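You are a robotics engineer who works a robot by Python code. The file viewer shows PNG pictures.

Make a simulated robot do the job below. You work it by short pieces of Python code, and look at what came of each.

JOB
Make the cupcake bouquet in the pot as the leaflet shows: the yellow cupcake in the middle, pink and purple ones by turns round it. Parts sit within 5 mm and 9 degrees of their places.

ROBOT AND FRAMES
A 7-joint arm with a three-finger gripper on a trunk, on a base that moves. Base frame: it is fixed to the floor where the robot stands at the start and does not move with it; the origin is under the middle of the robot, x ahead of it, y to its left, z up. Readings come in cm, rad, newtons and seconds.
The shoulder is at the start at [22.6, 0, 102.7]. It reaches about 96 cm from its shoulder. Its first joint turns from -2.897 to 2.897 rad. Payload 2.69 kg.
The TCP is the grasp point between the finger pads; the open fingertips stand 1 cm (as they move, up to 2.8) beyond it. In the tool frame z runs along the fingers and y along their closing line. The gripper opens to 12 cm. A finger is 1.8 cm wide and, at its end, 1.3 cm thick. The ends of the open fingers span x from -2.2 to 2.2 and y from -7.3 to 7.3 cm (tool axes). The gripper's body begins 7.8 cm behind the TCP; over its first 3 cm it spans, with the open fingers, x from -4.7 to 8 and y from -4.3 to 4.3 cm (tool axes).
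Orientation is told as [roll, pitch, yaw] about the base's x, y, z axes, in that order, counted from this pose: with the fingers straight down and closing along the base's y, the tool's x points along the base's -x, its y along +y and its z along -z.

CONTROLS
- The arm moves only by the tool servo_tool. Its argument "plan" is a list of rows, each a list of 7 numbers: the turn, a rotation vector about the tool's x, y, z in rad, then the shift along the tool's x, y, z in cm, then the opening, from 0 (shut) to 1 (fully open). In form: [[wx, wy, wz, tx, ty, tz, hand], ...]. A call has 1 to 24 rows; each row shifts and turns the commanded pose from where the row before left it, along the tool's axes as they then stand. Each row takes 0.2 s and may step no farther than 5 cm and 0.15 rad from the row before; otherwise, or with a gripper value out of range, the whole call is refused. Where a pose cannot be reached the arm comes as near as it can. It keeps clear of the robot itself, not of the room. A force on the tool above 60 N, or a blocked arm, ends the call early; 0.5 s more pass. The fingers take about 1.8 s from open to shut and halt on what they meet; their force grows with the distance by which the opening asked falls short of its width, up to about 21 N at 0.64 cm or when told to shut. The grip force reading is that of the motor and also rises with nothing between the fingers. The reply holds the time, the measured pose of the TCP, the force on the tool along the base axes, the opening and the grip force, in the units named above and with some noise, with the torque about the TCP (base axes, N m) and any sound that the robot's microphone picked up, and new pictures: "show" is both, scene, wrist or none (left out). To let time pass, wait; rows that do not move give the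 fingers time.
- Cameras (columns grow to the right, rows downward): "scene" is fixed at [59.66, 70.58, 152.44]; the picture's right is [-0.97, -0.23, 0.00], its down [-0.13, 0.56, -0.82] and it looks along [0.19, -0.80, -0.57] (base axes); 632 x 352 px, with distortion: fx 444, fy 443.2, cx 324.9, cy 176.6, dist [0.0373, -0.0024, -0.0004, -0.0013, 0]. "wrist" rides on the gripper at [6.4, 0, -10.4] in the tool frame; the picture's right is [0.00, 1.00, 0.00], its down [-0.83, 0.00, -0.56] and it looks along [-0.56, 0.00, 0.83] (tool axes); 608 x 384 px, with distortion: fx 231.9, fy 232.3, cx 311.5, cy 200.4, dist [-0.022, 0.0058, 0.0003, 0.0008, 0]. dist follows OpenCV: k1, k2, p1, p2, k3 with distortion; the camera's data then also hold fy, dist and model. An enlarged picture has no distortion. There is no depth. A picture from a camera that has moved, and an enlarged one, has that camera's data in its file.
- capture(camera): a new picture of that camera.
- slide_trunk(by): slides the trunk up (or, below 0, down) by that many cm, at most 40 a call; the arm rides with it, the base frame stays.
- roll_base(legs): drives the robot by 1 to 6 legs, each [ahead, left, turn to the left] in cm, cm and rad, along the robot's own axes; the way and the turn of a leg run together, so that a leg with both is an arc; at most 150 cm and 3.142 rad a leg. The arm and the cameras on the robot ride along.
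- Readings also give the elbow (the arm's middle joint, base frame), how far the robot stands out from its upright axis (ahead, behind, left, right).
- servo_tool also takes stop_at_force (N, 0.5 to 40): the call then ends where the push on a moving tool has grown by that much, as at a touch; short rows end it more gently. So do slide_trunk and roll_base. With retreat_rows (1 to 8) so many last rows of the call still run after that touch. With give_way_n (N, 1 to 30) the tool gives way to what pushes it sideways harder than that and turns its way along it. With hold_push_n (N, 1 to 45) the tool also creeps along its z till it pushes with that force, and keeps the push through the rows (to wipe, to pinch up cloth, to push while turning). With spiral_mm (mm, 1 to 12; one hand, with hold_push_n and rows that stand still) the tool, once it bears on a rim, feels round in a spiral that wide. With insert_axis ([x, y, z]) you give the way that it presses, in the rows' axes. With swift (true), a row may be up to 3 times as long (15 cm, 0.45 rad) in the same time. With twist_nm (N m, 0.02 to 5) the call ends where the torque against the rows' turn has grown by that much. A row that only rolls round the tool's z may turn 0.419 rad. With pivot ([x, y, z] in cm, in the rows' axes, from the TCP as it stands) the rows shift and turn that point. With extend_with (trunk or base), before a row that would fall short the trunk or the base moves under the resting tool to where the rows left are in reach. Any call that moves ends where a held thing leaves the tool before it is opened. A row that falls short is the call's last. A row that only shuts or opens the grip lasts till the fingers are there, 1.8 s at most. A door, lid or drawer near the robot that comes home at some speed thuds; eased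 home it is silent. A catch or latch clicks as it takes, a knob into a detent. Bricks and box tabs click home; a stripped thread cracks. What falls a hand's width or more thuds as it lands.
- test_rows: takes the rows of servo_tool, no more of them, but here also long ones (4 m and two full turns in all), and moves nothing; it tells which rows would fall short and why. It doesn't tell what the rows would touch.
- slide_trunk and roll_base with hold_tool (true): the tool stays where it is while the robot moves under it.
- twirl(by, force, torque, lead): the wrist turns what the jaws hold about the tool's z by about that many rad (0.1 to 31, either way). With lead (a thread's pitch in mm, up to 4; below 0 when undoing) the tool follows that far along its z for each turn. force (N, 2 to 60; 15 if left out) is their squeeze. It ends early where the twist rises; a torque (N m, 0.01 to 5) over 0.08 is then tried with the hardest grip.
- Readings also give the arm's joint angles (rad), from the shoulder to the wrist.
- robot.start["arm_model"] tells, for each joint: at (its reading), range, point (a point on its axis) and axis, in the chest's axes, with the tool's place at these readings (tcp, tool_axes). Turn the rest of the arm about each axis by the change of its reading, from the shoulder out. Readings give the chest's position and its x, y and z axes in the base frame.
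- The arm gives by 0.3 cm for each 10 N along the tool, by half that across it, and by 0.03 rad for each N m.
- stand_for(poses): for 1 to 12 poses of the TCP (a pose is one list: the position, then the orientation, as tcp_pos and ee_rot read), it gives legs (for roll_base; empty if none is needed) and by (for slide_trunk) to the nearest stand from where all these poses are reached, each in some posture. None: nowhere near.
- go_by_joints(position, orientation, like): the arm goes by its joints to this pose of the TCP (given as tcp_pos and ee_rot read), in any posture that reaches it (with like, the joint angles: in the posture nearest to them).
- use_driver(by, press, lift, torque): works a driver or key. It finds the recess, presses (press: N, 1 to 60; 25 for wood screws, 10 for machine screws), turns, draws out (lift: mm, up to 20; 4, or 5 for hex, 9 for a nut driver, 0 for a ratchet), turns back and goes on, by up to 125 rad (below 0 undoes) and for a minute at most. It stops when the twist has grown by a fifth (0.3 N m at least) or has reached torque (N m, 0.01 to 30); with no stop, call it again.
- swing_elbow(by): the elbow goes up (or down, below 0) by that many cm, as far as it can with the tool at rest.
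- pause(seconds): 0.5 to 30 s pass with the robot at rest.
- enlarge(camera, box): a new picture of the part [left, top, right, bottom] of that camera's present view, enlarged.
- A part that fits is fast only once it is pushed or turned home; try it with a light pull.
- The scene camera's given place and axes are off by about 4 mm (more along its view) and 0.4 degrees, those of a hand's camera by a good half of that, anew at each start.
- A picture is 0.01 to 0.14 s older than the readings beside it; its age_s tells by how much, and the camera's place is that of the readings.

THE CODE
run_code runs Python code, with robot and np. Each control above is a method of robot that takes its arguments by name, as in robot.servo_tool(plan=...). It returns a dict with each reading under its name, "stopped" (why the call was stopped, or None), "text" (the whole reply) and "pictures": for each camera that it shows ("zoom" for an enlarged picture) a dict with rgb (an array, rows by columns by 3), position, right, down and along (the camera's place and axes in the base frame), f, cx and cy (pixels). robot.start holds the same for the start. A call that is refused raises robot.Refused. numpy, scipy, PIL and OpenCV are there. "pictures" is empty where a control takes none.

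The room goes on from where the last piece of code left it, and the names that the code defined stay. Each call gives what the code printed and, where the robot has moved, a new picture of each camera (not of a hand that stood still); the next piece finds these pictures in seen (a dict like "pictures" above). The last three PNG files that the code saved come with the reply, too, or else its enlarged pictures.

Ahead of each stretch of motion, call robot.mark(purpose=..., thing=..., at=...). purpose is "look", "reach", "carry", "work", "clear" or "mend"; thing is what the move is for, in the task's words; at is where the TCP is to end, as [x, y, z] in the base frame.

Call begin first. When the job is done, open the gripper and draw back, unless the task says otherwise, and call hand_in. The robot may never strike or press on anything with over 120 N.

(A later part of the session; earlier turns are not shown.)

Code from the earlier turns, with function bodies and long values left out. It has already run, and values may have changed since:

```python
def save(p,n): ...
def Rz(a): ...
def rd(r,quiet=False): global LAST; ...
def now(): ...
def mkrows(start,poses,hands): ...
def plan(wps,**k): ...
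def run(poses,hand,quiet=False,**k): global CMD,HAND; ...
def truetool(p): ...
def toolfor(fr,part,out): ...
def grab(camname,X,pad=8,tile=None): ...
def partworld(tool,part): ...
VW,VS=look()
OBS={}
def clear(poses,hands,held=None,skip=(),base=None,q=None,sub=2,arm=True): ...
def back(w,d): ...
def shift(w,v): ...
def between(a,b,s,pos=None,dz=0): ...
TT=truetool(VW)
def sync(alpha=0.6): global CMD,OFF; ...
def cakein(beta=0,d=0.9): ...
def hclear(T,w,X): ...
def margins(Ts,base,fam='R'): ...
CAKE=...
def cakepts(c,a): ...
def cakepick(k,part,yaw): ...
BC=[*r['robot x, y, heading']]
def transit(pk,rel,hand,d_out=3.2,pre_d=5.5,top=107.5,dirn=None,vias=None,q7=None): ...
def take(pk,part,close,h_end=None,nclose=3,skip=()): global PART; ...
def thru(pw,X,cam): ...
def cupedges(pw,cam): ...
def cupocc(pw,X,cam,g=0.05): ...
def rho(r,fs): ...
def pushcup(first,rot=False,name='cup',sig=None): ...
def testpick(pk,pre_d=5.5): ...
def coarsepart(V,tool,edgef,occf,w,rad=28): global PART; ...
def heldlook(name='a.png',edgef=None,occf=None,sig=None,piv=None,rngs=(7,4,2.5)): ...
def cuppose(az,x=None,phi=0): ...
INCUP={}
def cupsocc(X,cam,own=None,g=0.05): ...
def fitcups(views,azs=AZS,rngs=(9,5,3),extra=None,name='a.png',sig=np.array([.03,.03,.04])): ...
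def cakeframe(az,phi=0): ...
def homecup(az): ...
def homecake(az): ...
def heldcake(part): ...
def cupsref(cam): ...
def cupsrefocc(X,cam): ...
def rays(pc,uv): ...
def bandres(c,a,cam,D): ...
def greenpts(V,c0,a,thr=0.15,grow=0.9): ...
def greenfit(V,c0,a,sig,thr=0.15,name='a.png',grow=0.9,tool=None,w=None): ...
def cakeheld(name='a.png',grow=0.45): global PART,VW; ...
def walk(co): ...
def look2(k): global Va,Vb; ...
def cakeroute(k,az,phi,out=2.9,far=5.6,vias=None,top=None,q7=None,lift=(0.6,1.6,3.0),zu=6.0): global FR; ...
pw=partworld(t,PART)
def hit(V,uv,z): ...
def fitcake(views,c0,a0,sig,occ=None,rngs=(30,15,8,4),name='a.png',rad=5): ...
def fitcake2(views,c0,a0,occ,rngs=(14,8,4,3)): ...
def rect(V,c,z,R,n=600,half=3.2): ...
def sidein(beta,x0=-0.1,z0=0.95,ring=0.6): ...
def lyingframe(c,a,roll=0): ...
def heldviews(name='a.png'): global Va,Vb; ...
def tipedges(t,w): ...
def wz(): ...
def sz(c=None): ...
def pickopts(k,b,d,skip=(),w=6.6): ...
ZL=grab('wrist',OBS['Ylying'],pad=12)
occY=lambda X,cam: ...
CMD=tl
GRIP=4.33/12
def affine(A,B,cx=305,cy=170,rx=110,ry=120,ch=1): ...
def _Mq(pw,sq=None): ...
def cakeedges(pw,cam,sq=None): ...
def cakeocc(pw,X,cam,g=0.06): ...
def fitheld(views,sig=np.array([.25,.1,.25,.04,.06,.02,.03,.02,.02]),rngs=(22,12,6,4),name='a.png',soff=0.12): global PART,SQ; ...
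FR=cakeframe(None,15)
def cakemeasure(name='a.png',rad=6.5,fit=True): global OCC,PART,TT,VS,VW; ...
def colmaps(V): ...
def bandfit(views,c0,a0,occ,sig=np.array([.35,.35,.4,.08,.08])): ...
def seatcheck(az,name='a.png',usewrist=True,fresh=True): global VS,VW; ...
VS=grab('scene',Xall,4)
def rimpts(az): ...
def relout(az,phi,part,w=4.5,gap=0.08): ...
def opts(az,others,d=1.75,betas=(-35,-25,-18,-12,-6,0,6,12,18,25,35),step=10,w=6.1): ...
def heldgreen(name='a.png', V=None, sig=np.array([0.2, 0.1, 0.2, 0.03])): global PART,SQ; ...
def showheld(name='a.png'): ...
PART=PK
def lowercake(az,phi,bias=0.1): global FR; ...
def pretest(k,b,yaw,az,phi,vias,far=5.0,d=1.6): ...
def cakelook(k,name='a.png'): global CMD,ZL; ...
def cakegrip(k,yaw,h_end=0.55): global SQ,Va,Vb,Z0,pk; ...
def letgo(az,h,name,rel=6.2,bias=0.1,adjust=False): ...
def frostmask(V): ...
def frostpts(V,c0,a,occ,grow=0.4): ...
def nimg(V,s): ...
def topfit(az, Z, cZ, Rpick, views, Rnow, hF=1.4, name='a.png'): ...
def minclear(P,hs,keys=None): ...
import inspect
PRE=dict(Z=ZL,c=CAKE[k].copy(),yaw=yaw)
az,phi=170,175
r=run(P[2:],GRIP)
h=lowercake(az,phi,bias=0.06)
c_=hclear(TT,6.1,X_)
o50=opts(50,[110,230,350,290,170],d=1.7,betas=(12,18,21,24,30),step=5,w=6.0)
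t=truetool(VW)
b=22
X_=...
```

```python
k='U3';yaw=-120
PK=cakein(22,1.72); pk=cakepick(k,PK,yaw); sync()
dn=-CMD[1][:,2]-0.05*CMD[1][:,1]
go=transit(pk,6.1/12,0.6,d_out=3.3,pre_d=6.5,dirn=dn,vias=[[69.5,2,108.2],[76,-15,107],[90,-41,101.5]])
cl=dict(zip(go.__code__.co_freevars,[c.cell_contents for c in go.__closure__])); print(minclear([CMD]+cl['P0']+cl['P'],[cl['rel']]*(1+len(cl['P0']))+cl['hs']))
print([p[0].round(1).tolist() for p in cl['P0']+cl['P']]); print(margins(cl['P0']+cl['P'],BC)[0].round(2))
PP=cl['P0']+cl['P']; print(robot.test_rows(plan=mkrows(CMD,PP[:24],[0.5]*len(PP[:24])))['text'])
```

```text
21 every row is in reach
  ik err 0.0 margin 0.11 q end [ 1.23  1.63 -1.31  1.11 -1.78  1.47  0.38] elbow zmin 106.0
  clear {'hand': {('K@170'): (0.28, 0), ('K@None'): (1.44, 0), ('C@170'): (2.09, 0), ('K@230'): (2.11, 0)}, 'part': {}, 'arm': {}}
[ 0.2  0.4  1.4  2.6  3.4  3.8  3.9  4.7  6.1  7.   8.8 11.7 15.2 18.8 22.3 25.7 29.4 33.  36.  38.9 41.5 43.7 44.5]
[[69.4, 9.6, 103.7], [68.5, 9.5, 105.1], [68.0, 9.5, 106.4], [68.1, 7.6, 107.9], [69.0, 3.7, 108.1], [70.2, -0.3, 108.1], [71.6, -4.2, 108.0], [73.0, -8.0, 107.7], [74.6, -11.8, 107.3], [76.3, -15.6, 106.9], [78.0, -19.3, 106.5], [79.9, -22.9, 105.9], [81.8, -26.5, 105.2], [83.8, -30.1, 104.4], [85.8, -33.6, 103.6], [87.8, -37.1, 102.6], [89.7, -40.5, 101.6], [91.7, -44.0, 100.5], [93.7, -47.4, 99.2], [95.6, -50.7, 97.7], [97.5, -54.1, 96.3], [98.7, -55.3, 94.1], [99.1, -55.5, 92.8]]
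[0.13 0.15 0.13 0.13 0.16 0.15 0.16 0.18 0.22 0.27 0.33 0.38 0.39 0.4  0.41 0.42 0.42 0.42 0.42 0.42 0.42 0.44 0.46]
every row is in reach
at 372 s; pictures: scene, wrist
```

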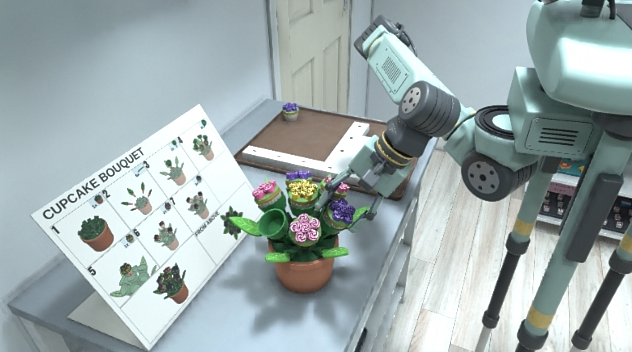

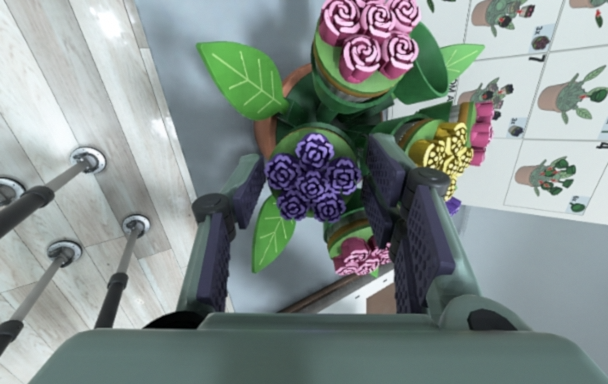

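```python
go('second purple cupcake','third purple cupcake'); cakelook(k)
```

```text
at [ 68.58    9.402 105.064] miss [ 0.07  -0.079 -0.049] rot miss mrad [ 1. -0.  2.] 
stop: None | t 378.1 tcp [99.08, -55.48, 92.37] rot [-0.003, 0.385, 2.615] F [0.5, 0.9, -0.3] M [0.0, 0.0, -0.01] w 7.27 gf 0.1
   q [1.232, 1.618, -1.306, 1.103, -1.789, 1.468, 0.372] elbow [57.43, -42.59, 105.54] base [20.02, -9.73, -0.011] chest [32.52, -9.72, 102.87]
    ["joints allow a turn about the tool's z of: [2.618, -3.316]"]
   at [ 99.213 -55.461  92.591] miss [ 0.089 -0.01  -0.175] rot miss mrad [ 3. -3. -1.] 
green fit n 448 inliers 448 sectors of 12: 12 dx [ 0.105 -0.043  0.118]
true [ 99.213 -55.461  92.591] reading [99.08, -55.48, 92.37] centre [101.586 -56.856  86.148] in tool [0.131 0.049 7.004]
at 378 s; pictures: scene, wrist, a.png
```

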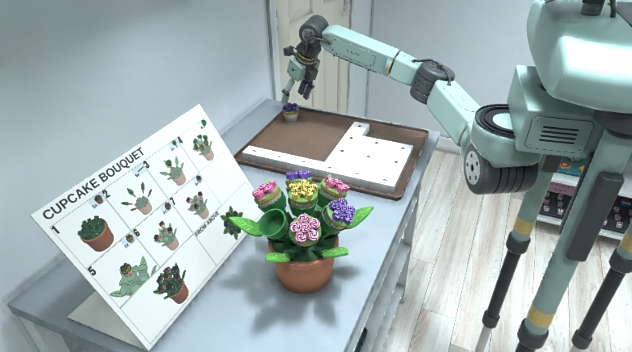

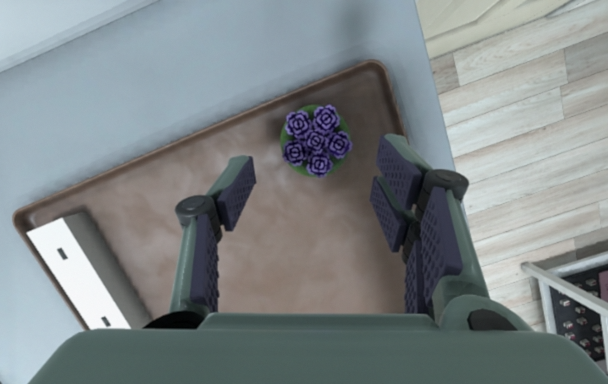

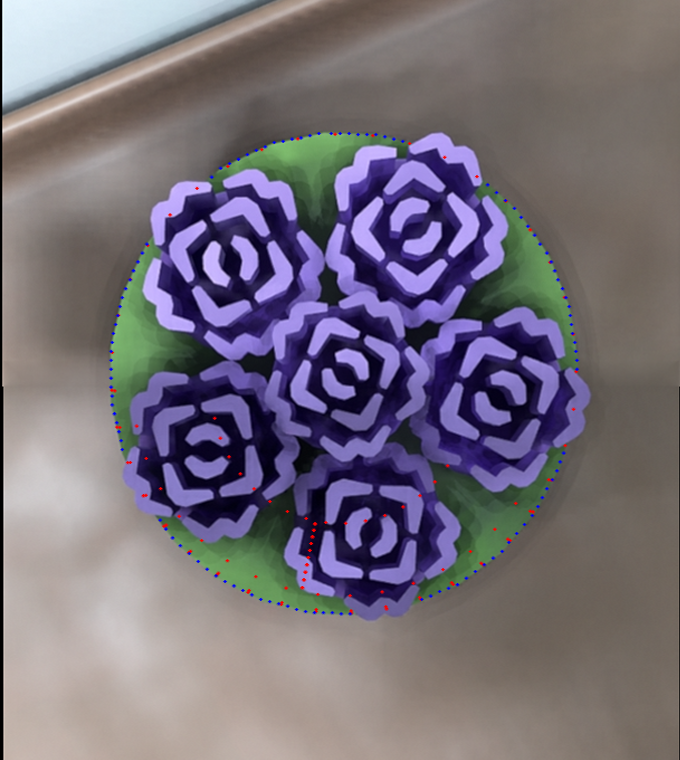

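```python
PRE=dict(Z=ZL,c=CAKE[k].copy(),yaw=yaw); cakegrip(k,yaw)
```

```text
clear {'hand': {('table'): (1.87, 4)}, 'part': {}, 'arm': {}}
stop: stopped in row 11: the held thing left the tool; the commanded pose is now the measured one | t 382.0 tcp [101.15, -56.71, 86.61] rot [-0.001, 0.379, 2.616] F [-0.6, -0.7, 0.4] M [0.02, 0.05, 0.0] w 4.71 gf 7.3
   q [1.169, 1.552, -1.356, 0.99, -1.826, 1.381, 0.325] elbow [59.46, -41.61, 102.75] base [20.02, -9.73, -0.011] chest [32.52, -9.72, 102.87]
    ['mean force: [0.15, -0.01, 0.24]', "joints allow a turn about the tool's z of: [2.793, -3.316]", 'stopped in row 11: the held thing left the tool; the commanded pose is now the measured one']
   at [101.35  -56.801  86.614] miss [ 0.012 -0.088 -0.244] rot miss mrad [ 2.  5. -1.] STOPPED stopped in row 11: the held thing left the tool; the commanded pose is now the measured one
Traceback (most recent call last):
  File "code239", line 1, in <module>
    PRE=dict(Z=ZL,c=CAKE[k].copy(),yaw=yaw); cakegrip(k,yaw)
                                             ~~~~~~~~^^^^^^^
  File "code197", line 9, in cakegrip
    r=take(pk,PK,GRIP,h_end,nclose=6,skip=[k]);Z0=wz()
  File "code95", line 5, in take
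    r=run(P+[pk]*nclose,hs+[close]*nclose);PART=part;assert not r['stopped'];return r
                                                            ^^^^^^^^^^^^^^^^
AssertionError
at 382 s; pictures: scene, wrist
```

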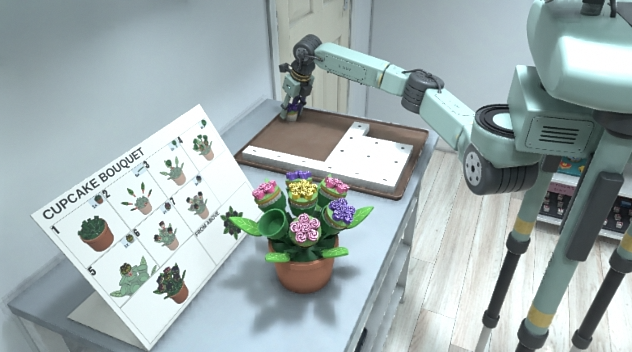

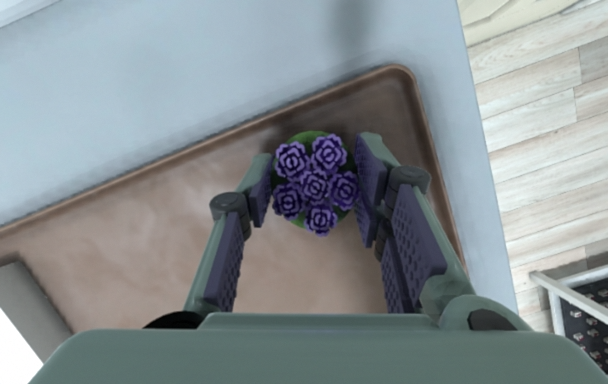

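```python
print(r['text'] if 0 else '');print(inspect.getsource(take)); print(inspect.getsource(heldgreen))
Z0=wz();t=now();pw=partworld(t,PART);Xp=cakepts(pw[0],pw[1][:,2]);Va=grab('wrist',Xp,pad=10);Vb=grab('scene',Xp,pad=10);SQ=np.array([0.9,1.0,1.0]);heldgreen();print(PART, LAST['text'])
```

```text
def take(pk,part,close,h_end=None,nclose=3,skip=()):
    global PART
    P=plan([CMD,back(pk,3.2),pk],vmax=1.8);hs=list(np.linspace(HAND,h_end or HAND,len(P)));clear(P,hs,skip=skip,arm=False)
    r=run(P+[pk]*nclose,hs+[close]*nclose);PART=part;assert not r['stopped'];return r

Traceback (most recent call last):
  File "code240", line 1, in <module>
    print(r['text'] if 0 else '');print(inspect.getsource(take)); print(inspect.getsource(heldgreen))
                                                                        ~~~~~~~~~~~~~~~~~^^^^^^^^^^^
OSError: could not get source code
at 382 s; pictures: none, as the robot has not moved
```

```python
Z0=wz();t=now();pw=partworld(t,PART);Xp=cakepts(pw[0],pw[1][:,2]);Va=grab('wrist',Xp,pad=10);Vb=grab('scene',Xp,pad=10);SQ=np.array([0.9,1.0,1.0]);heldgreen();print(PART, LAST['text'])
```

```text
held outline n 305 inl 255 dx [ 0.14 -0.08 -0.07 -0.01] tips under frosting top 1.9
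(array([ 0.14 , -0.075,  0.69 ]), array([[ 0.   ,  0.927,  0.375],
       [ 1.   , -0.   , -0.   ],
       [ 0.   ,  0.375, -0.927]])) clock: 382.0
tcp_pos: [101.15, -56.71, 86.61]
ee_rot: [-0.001, 0.379, 2.616]
contact_force: [-0.6, -0.7, 0.4]
mean force: [0.15, -0.01, 0.24]
wrist_torque: [0.02, 0.05, 0.0]
grip_width: 4.71
grip_force: 7.3
joint angles: [1.169, 1.552, -1.356, 0.99, -1.826, 1.381, 0.325]
elbow: [59.46, -41.61, 102.75]
joints allow a turn about the tool's z of: [2.793, -3.316]
trunk travel left (down, up): [-60.5, 0.8]
robot x, y, heading: [20.02, -9.73, -0.011]
stands out: [85.5, 30.6, 30.6, 51.0]
chest position: [32.52, -9.72, 102.87]
chest axes: [[1.0, -0.0088, 0.0], [0.0088, 1.0, 0.0], [0.0, 0.0, 1.0]]
stopped in row 11: the held thing left the tool; the commanded pose is now the measured one
at 382 s; pictures: a.png
```

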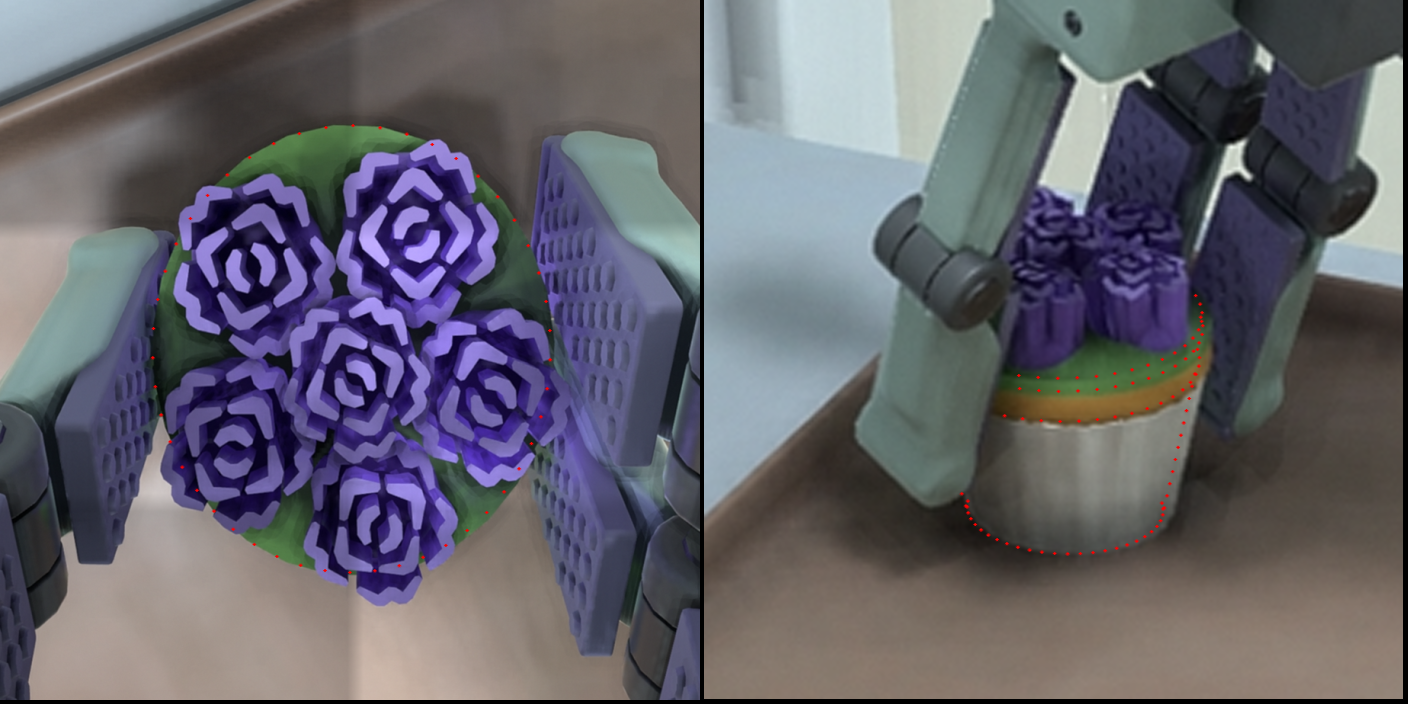

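```python
az,phi=50,-75
sync(); t0=CMD[0]+CMD[1]@PART[0]; print(t0,PART[0])
P=cakeroute(k,az,phi,out=3.0,far=4.9,lift=(0.45,1.0,2.4),zu=5.0,vias=[t0+[-1.2,4.5,9.0],[94,-20,103.5],[88.5,2,109.2],[86,12,108.9]])
print(margins(P,BC)[0].round(2))
robot.mark(purpose='carry',thing='third purple cupcake',at=list(map(float,toolfor(FR,PART,1.1)[0])))
r=run([CMD]+P[:2],GRIP); Z1=wz(); print(affine(Z0,Z1,300,215,110,125,2))
```

```text
[101.661 -56.902  86.023] [ 0.14  -0.075  0.69 ]
26 every row is in reach
  ik err 0.0 margin 0.05 q end [ 0.27  1.99 -1.37  1.46 -1.02  1.9   0.19] elbow zmin 104.0
  clear {'hand': {('K@350'): (1.77, 23), ('C@50'): (1.84, 23), ('K@110'): (1.96, 23), ('C@350'): (2.37, 23)}, 'part': {('C@50'): (1.27, 23), ('K@350'): (2.1, 20), ('table'): (2.62, 0), ('K@None'): (3.22, 20)}, 'arm': {}}
[[101.7, -56.9, 86.5], [101.7, -56.9, 87.0], [101.7, -56.9, 88.4], [101.7, -56.9, 89.8], [101.5, -56.3, 92.4], [100.6, -53.0, 94.7], [99.8, -49.5, 96.4], [99.0, -45.7, 97.7], [98.3, -41.9, 98.7], [97.5, -38.1, 99.7], [96.8, -34.2, 100.5], [96.1, -30.3, 101.2], [95.3, -26.4, 102.0], [94.6, -22.6, 102.9], [93.7, -18.8, 103.9], [92.8, -15.0, 105.0], [91.9, -11.4, 106.3], [91.0, -7.7, 107.5], [90.0, -3.9, 108.6], [89.0, -0.1, 109.0], [88.1, 3.8, 109.2], [87.1, 7.7, 109.1], [86.1, 11.5, 108.9], [85.5, 15.0, 107.1], [84.8, 16.0, 104.8], [84.4, 15.4, 103.6]]
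[0.52 0.52 0.5  0.48 0.45 0.43 0.41 0.4  0.38 0.37 0.36 0.34 0.32 0.3  0.28 0.25 0.22 0.19 0.16 0.13 0.11 0.1  0.08 0.08 0.11 0.12]
stop: None | t 383.2 tcp [101.18, -56.69, 87.63] rot [-0.001, 0.379, 2.618] F [-0.3, -0.1, -0.6] M [-0.04, 0.01, -0.03] w 4.45 gf 3.7
   q [1.168, 1.566, -1.349, 0.988, -1.819, 1.393, 0.323] elbow [59.64, -41.57, 103.2] base [20.03, -9.73, -0.011] chest [32.53, -9.72, 102.86]
    ["joints allow a turn about the tool's z of: [2.793, -3.316]"]
   at [101.203 -56.615  87.675] miss [-0.087  0.159  0.063] rot miss mrad [ 0.  1. -0.] 
(0.971, [[0.956, 0.006], [-0.0, 0.998]], array([ 0. , -0.3]))
at 383 s; pictures: scene, wrist, 2080_zoom.png
```

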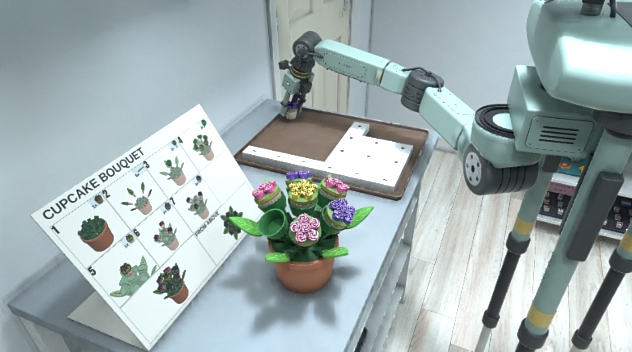

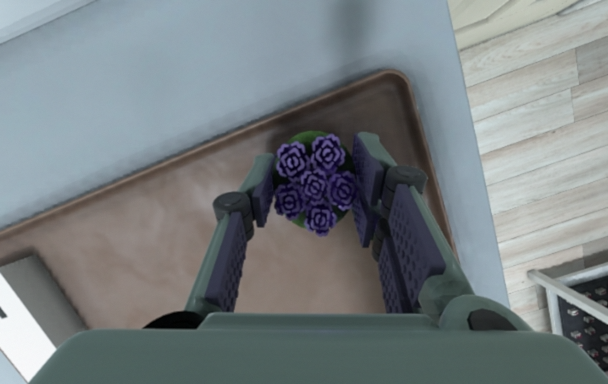

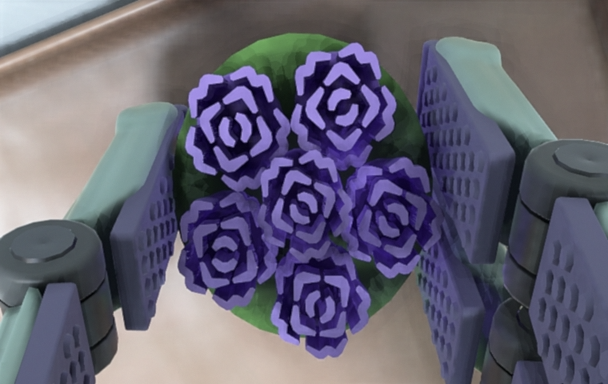

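```python
dl=min(hclear(p,4.5,OBS['leaflet']) for p in P); print('leaflet',dl); assert dl>3
print(robot.test_rows(plan=mkrows(CMD,P[2:],[GRIP]*len(P[2:])))['text'])
Z0=Z1;SQ=np.array([0.855,1.0,1.0])
r=run(P[2:],GRIP); Z1=wz(); print(affine(Z0,Z1,300,215,110,125,2)); cakemeasure(fit=True)
```

```text
leaflet 9.598997302624067
every row is in reach
stop: None | t 388.4 tcp [84.31, 15.29, 104.2] rot [-0.131, -0.121, -2.022] F [0.0, 0.9, -0.2] M [-0.04, -0.02, 0.0] w 4.45 gf 3.5
   q [0.265, 1.936, -1.316, 1.464, -1.061, 1.939, 0.229] elbow [75.47, -15.5, 116.42] base [20.03, -9.73, -0.011] chest [32.52, -9.72, 102.88]
    ["joints allow a turn about the tool's z of: [2.793, -3.142]"]
   at [ 84.288  15.197 104.264] miss [-0.211 -0.052 -0.049] rot miss mrad [ 4.  4. -2.] 
(0.927, [[1.001, 0.001], [0.001, 1.0]], array([0.1, 0.1]))
wrist reg shift [-8  2] q 0.198 n 78 med 0.3 e [ 0.061 -0.063 -0.164] [-1.2  3.1  0.9]
held fit n [6, 55] med 0.43 dx [ 0.03 -0.   -0.06] mrad [-7. 15. -4.] SQ [0.854 1.    0.999] scene off [ 0.04  0.02 -0.01]
tip in socket frame [-0.07  -0.013  3.087] tilt mrad [16. -6.  2.]
at 388 s; pictures: scene, wrist, b.png, a.png
```

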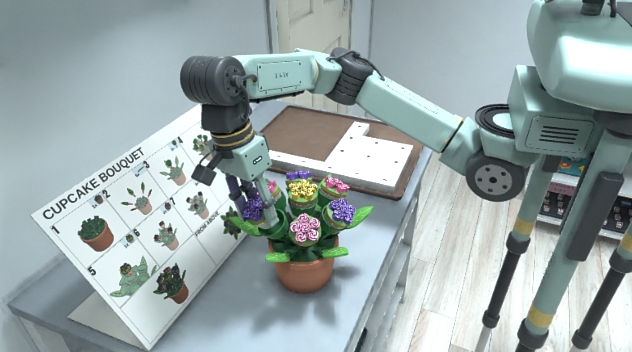

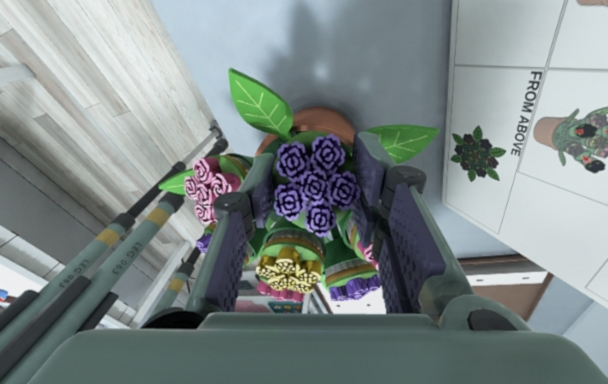

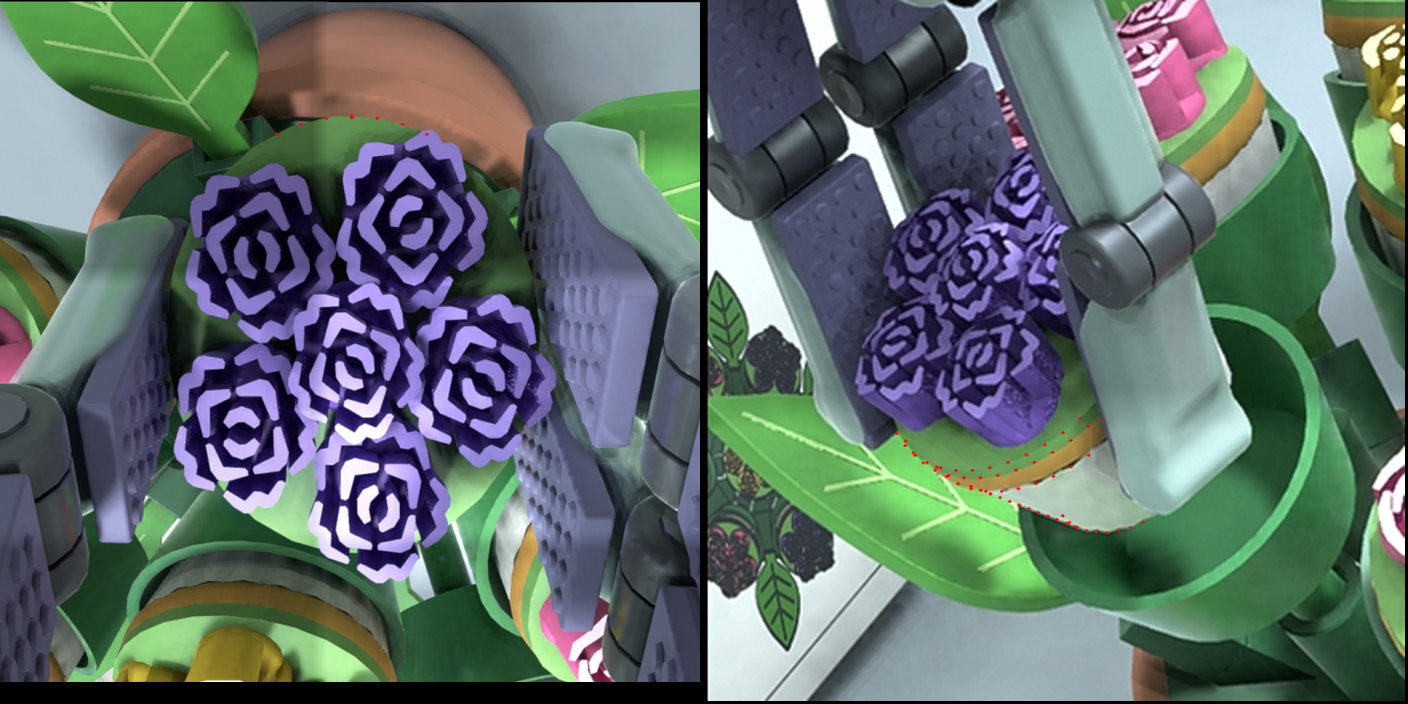

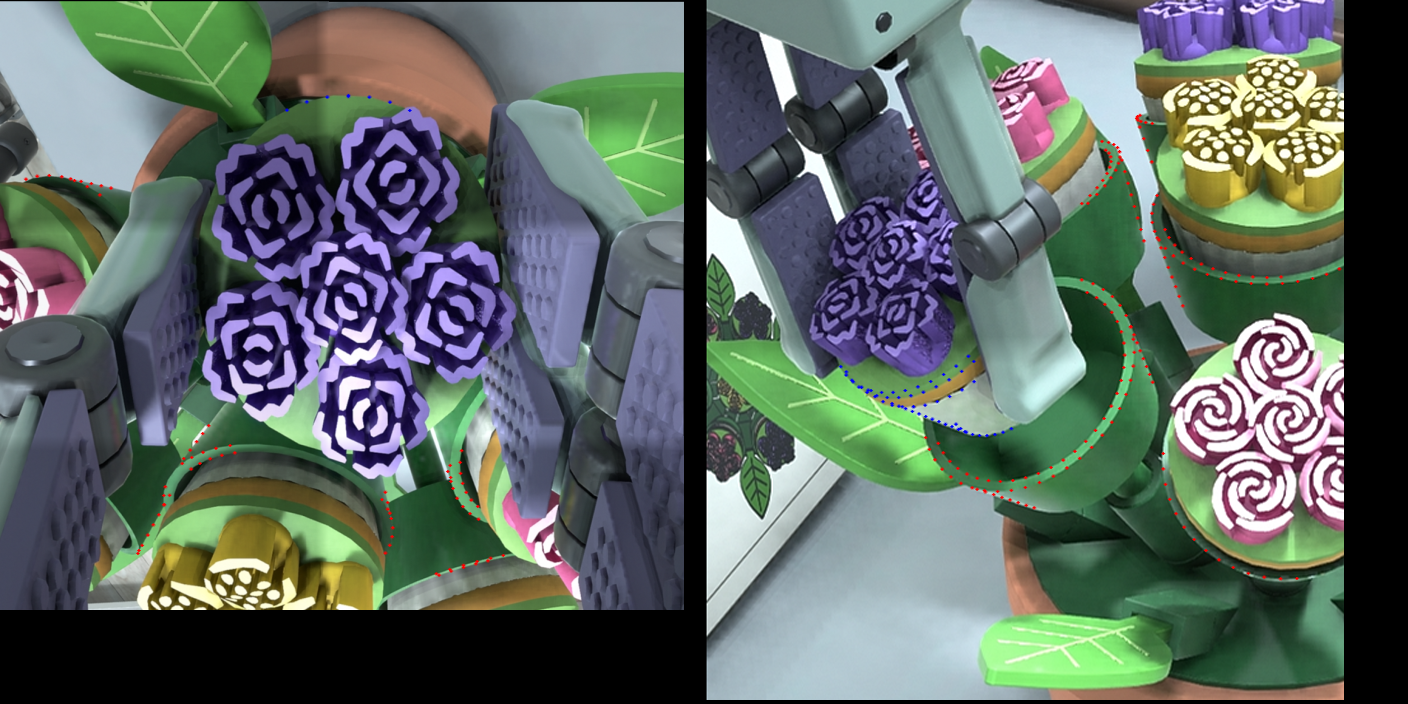

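```python
h=lowercake(az,phi,bias=0.2)
X_=np.vstack([OBS[j] for j in OBS if j[:2] in('K@','C@','L@') and j!='C@50']); print([round(hclear(TT,w_,X_),2) for w_ in (5.9,6.0,6.1)], hclear(TT,4.45,rimpts(50)))
```

```text
release height 1.32
  clear {'hand': {('C@350'): (0.71, 5), ('K@350'): (0.96, 5), ('C@110'): (1.04, 5), ('K@110'): (1.33, 5)}, 'part': {}, 'arm': {}}
stop: None | t 389.8 tcp [83.78, 14.48, 102.92] rot [-0.133, -0.14, -2.026] F [-0.3, -0.2, -0.9] M [-0.02, -0.03, -0.04] w 4.45 gf 3.6
   q [0.288, 1.918, -1.326, 1.511, -1.061, 1.929, 0.244] elbow [75.6, -16.36, 115.83] base [20.03, -9.73, -0.011] chest [32.53, -9.72, 102.88]
    ["joints allow a turn about the tool's z of: [2.793, -3.142]"]
   at [ 83.875  14.434 102.772] miss [-0.028  0.013 -0.093] rot miss mrad [-0.  1. -3.] 
wrist reg shift [-1  0] q 0.197 n 70 med 0.37 e [-0.014 -0.005 -0.169] [-0.1 -0.1 -0.9]
tip in socket frame [-0.026 -0.099  1.376] tilt mrad [-2.  0. -0.]
[0.7, 0.67, 0.64] 0.1223358750513448
at 390 s; pictures: scene, wrist, a.png
```

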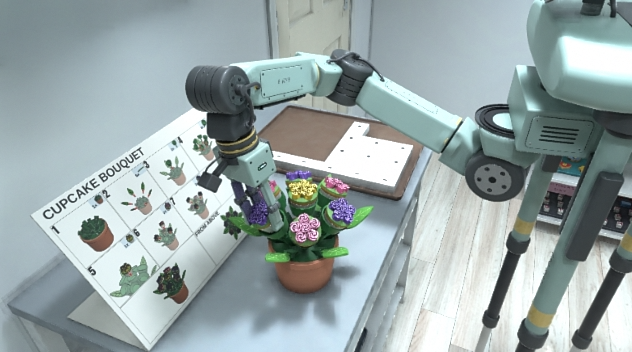

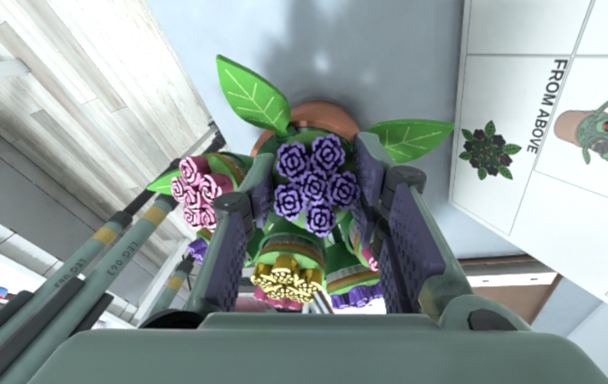

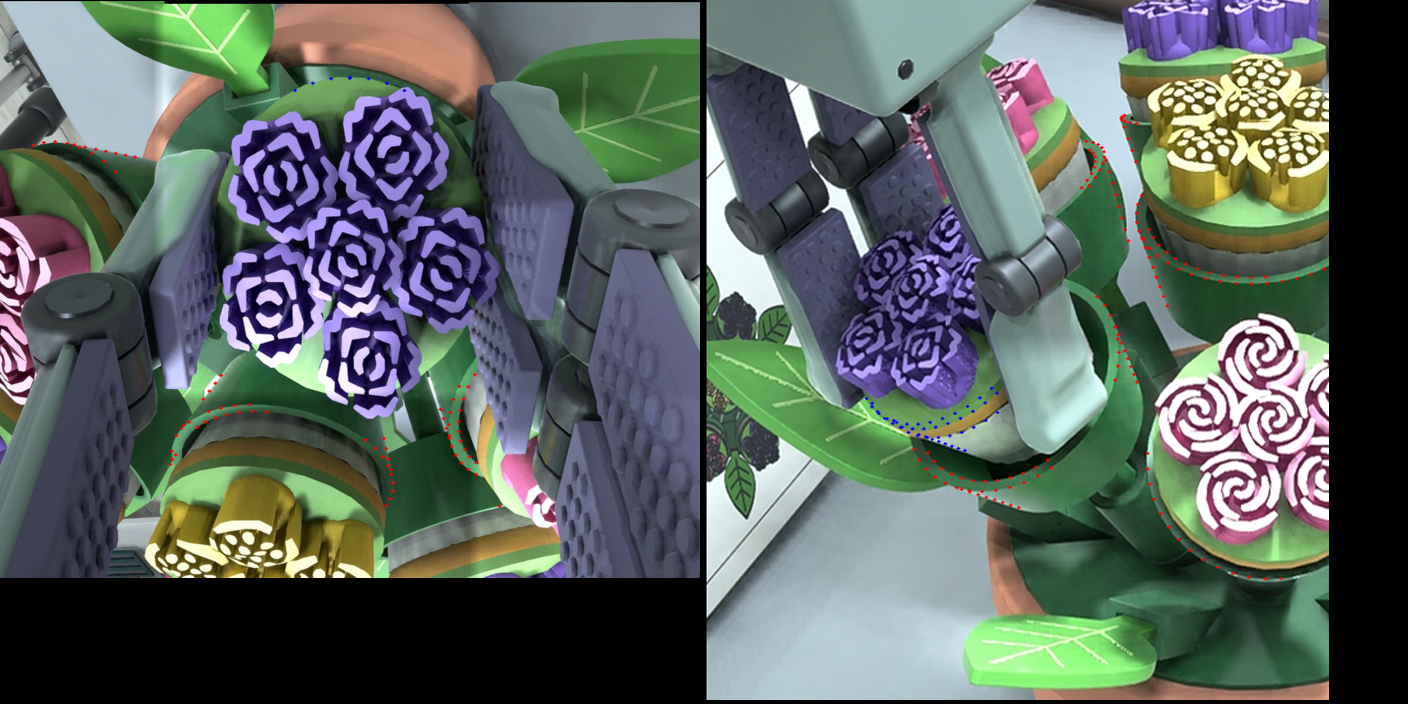

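```python
letgo(az,h,'third purple cupcake',rel=6.2,bias=0.2,adjust=True)
```

```text
adjust [-0.07 -0.09  0.  ]
stop: None | t 390.8 tcp [83.64, 14.41, 102.85] rot [-0.133, -0.14, -2.026] F [0.3, -0.3, -0.3] M [0.0, 0.01, -0.01] w 6.23 gf 0.1
   q [0.291, 1.918, -1.325, 1.517, -1.059, 1.929, 0.244] elbow [75.6, -16.47, 115.71] base [20.02, -9.73, -0.011] chest [32.52, -9.72, 102.88]
    ['mean force: [0.21, -0.12, -0.04]', "joints allow a turn about the tool's z of: [2.793, -3.142]"]
   at [ 83.677  14.34  102.858] miss [-0.153  0.005 -0.008] rot miss mrad [ 1.  3. -2.] 
wrist reg shift [-9  5] q 0.208 n 139 med 0.35 e [ 0.099 -0.11  -0.124] [-1.7  2.   0.8]
band fit [0.08 0.27 0.11] [ 3.3 -4.4]
cake [ 83.29  14.46 101.09] axis [0.404 0.382 0.831] elev 56.2 az 43.4 n [0, 29] med 0.39
seat offset in cup frame (out,tang,up) [0.06 0.27 0.11] tilt to cup deg [ 3.7 -4. ] | to nominal [0.32 0.31 0.16] 6.7
at 391 s; pictures: scene, wrist, a.png
```

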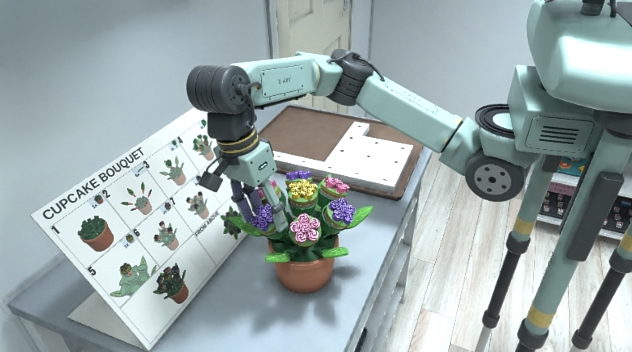

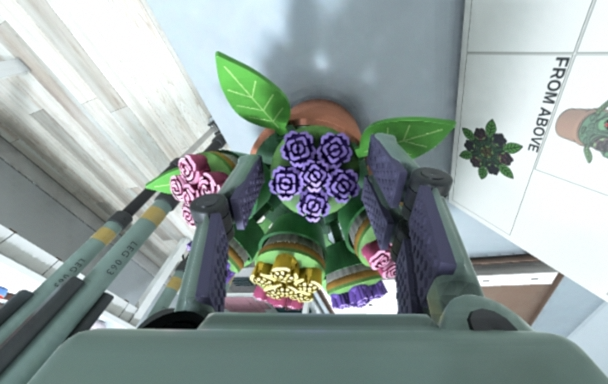

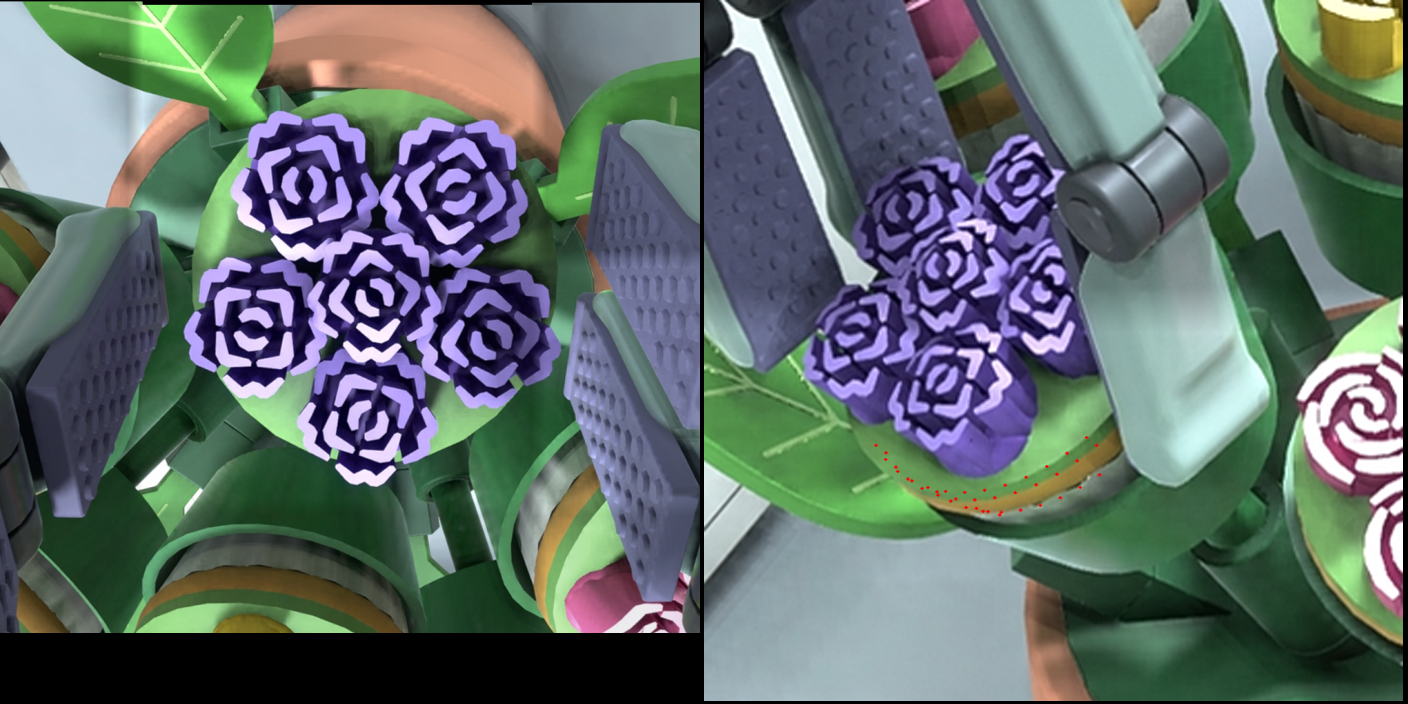

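```python
for dth in (12,-12):
    res_=topfit(az,PRE['Z'],PRE['c'],Rz(np.radians(PRE['yaw'])),[VW,VS],FR[1]@Rz(np.radians(dth)),name='a%d.png'%(dth>0))
    globals()['res%d'%(dth>0)]=res_
```

```text
w ncc -0.03 outline n 381 inl 335
s ncc -0.01 outline n 80 inl 41
seat offset in cup frame (out,tang,up) [ 0.17 -0.04 -0.2 ] tilt to cup deg [ 1.2 -3.8] | to nominal [ 0.43  0.   -0.16] 4.6
w ncc 0.82 outline n 381 inl 298
s ncc 0.41 outline n 80 inl 20
seat offset in cup frame (out,tang,up) [ 0.17 -0.02 -0.09] tilt to cup deg [0.4 1.1] | to nominal [ 0.44  0.02 -0.05] 2.6
at 391 s; pictures: a1.png, a0.png
```

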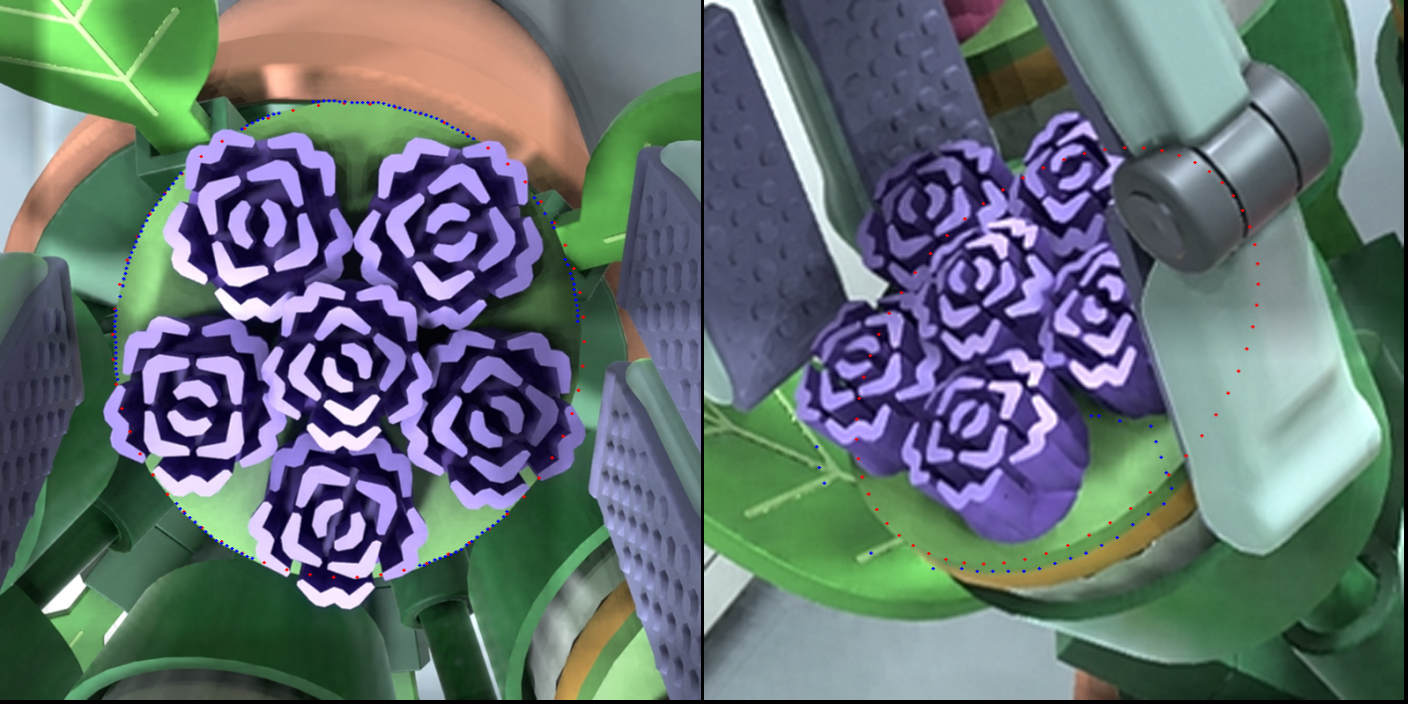

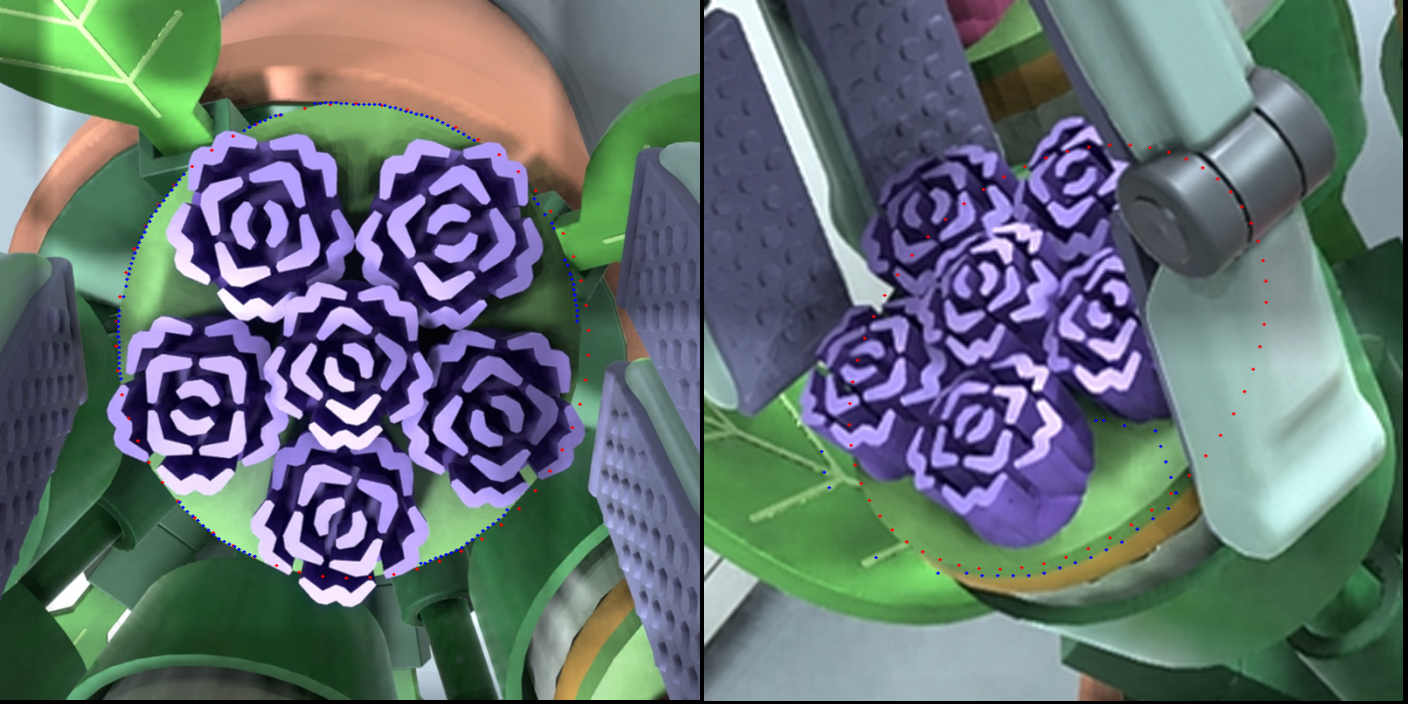

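```python
INCUP[50]=res0; OBS['K@50']=cakepts(*res0); sync()
t=truetool(VW); print(t[1].T@(res0[0]-t[0])); print(CMD)
C0=np.array([78.6,8.4,101.5]);XB=np.vstack([OBS[j] for j in OBS if j[:2] in('K@','C@','L@')]);cand=[]
for lean in (15,20,25,30,35,40):
  for la in (20,35,50,65,80):
    z=np.array([np.sin(np.radians(lean))*np.cos(np.radians(la)),np.sin(np.radians(lean))*np.sin(np.radians(la)),-np.cos(np.radians(lean))])
    x=CMD[1][:,0]-z*(CMD[1][:,0]@z);x/=np.linalg.norm(x);R=np.stack([x,np.cross(z,x),z],1)
    for d_ in (16,):cand.append((lean,la,d_,(C0-z*d_-x*1.0,R)))
m,Q=margins([c[3] for c in cand],BC)
for c,mm in zip(cand,m):
    if mm>0.08: print(c[:3],c[3][0].round(1),round(mm,2),round(hclear(c[3],12,XB),1))
```

```text
[0.015 0.018 2.048]
(array([ 83.858,  14.415, 102.874]), array([[ 0.432,  0.884, -0.18 ],
       [ 0.891, -0.449, -0.068],
       [-0.141, -0.131, -0.981]]))
(15, 20, 16) [ 74.3   6.1 116.8] 0.08 11.7
(15, 35, 16) [ 74.8   5.1 116.7] 0.12 11.9
(15, 50, 16) [ 75.5   4.3 116.7] 0.15 12.2
(15, 65, 16) [ 76.4   3.8 116.7] 0.16 12.2
(15, 80, 16) [ 77.4   3.5 116.7] 0.17 11.9
(20, 20, 16) [ 73.1   5.6 116.3] 0.1 11.3
(20, 35, 16) [ 73.8   4.4 116.2] 0.15 11.5
(20, 50, 16) [ 74.7   3.3 116.2] 0.19 11.9
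(20, 65, 16) [ 75.9   2.6 116.2] 0.22 11.8
(20, 80, 16) [ 77.2   2.2 116.2] 0.23 11.5
(25, 20, 16) [ 72.    5.2 115.7] 0.12 10.8
(25, 35, 16) [ 72.8   3.6 115.6] 0.19 11.0
(25, 50, 16) [ 73.9   2.4 115.6] 0.24 11.5
(25, 65, 16) [ 75.3   1.5 115.6] 0.28 11.4
(25, 80, 16) [ 77.    1.  115.6] 0.29 11.1
(30, 20, 16) [ 70.8   4.7 115. ] 0.14 10.2
(30, 35, 16) [ 71.8   2.9 114.9] 0.23 10.5
(30, 50, 16) [ 73.2   1.4 114.9] 0.3 11.0
(30, 65, 16) [ 74.8   0.4 114.9] 0.34 11.0
(30, 80, 16) [ 76.7  -0.2 114.9] 0.35 10.7
(35, 20, 16) [ 69.8   4.3 114.3] 0.16 9.6
(35, 35, 16) [ 70.9   2.3 114.2] 0.25 10.0
(35, 50, 16) [ 72.5   0.6 114.1] 0.31 10.4
(35, 65, 16) [ 74.4  -0.7 114. ] 0.41 10.5
(35, 80, 16) [ 76.5  -1.3 114.1] 0.42 10.1
(40, 20, 16) [ 68.8   4.  113.4] 0.15 9.0
(40, 35, 16) [ 70.1   1.6 113.3] 0.16 9.5
(40, 50, 16) [ 71.8  -0.3 113.2] 0.22 9.8
(40, 65, 16) [ 73.9  -1.6 113.1] 0.34 10.0
(40, 80, 16) [ 76.3  -2.4 113.2] 0.49 9.4
at 391 s; pictures: none, as the robot has not moved
```

```python
fin=[c[3] for c in cand if c[:2]==(20,50)][0]
o1=back(CMD,3.0);o2=between(back(CMD,5.5),(back(CMD,5.5)[0]+[-0.5,-0.6,0],fin[1]),0.25)
PF=plan([CMD,o1],vmax=1.7)+plan([o1,o2,between(o2,fin,0.55),fin],vmax=3.5)
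hsF=list(np.interp(np.arange(len(PF)),[2,len(PF)-1],[6.2/12,1.0]))
print(len(PF),robot.test_rows(plan=mkrows(CMD,PF,hsF))['text']);print(minclear([CMD]+PF,[6.2/12]+hsF));clear(PF,hsF);print([p[0].round(1).tolist() for p in PF],margins(PF,BC)[0].round(2))
```

```text
10 every row is in reach
[ 0.4  0.5  1.3  2.4  3.9  5.1  5.9  7.6  9.8 11.3]
  ik err 0.0 margin 0.05 q end [ 0.85  1.96 -0.73  1.99 -0.99  1.78  0.29] elbow zmin 117.0
  clear {'hand': {('K@50'): (0.47, 0), ('K@350'): (0.68, 0), ('K@110'): (1.08, 0), ('C@50'): (1.93, 0)}, 'part': {}, 'arm': {}}
[[84.1, 14.5, 104.3], [84.4, 14.6, 105.8], [84.6, 14.6, 106.7], [84.7, 14.6, 108.5], [83.0, 12.6, 110.3], [80.9, 10.3, 111.6], [78.8, 8.0, 113.0], [76.8, 5.7, 114.5], [75.4, 4.1, 115.7], [74.7, 3.3, 116.2]] [0.12 0.09 0.1  0.12 0.15 0.17 0.17 0.18 0.19 0.19]
at 391 s; pictures: scene, wrist
```

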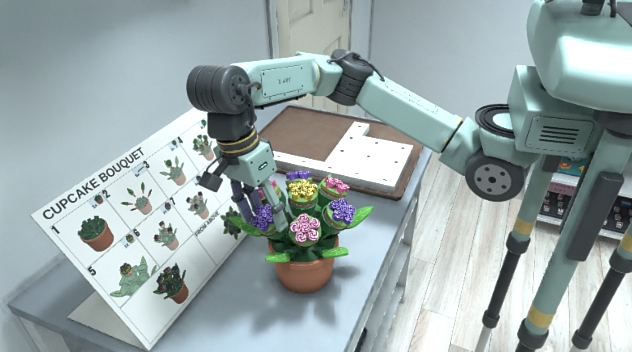

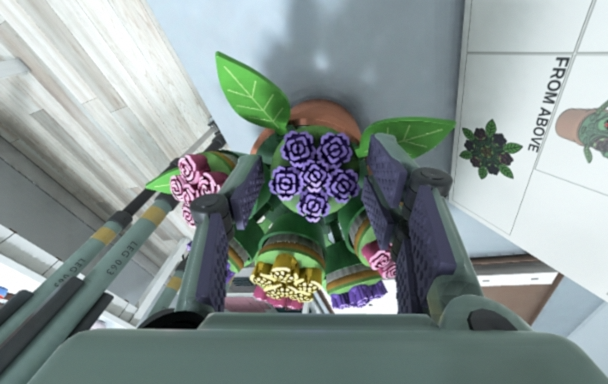

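```python
robot.mark(purpose='clear',thing='cupcake bouquet',at=list(map(float,fin[0])))
r=run(PF,hsF)
XB=np.vstack([OBS[j] for j in OBS if j[:2] in('K@','C@','L@')])
FW=grab('wrist',XB,6);FS=grab('scene',np.vstack([XB,OBS['pot']]),6)
save(FW['rgb'],'fw.png');save(FS['rgb'],'fs.png')
```

```text
stop: None | t 393.2 tcp [74.38, 3.35, 116.18] rot [0.105, 0.344, -1.975] F [-0.1, -0.8, -0.3] M [0.0, -0.05, -0.02] w 12.03 gf 0.0
   q [0.826, 1.923, -0.7, 2.002, -1.012, 1.819, 0.323] elbow [66.11, -32.58, 117.81] base [20.03, -9.73, -0.011] chest [32.52, -9.72, 102.87]
    ["joints allow a turn about the tool's z of: [2.793, -3.316]"]
   at [ 74.397   3.174 116.045] miss [-0.313 -0.166 -0.161] rot miss mrad [ 4. -5. -4.]
at 393 s; pictures: scene, wrist, fw.png, fs.png
```

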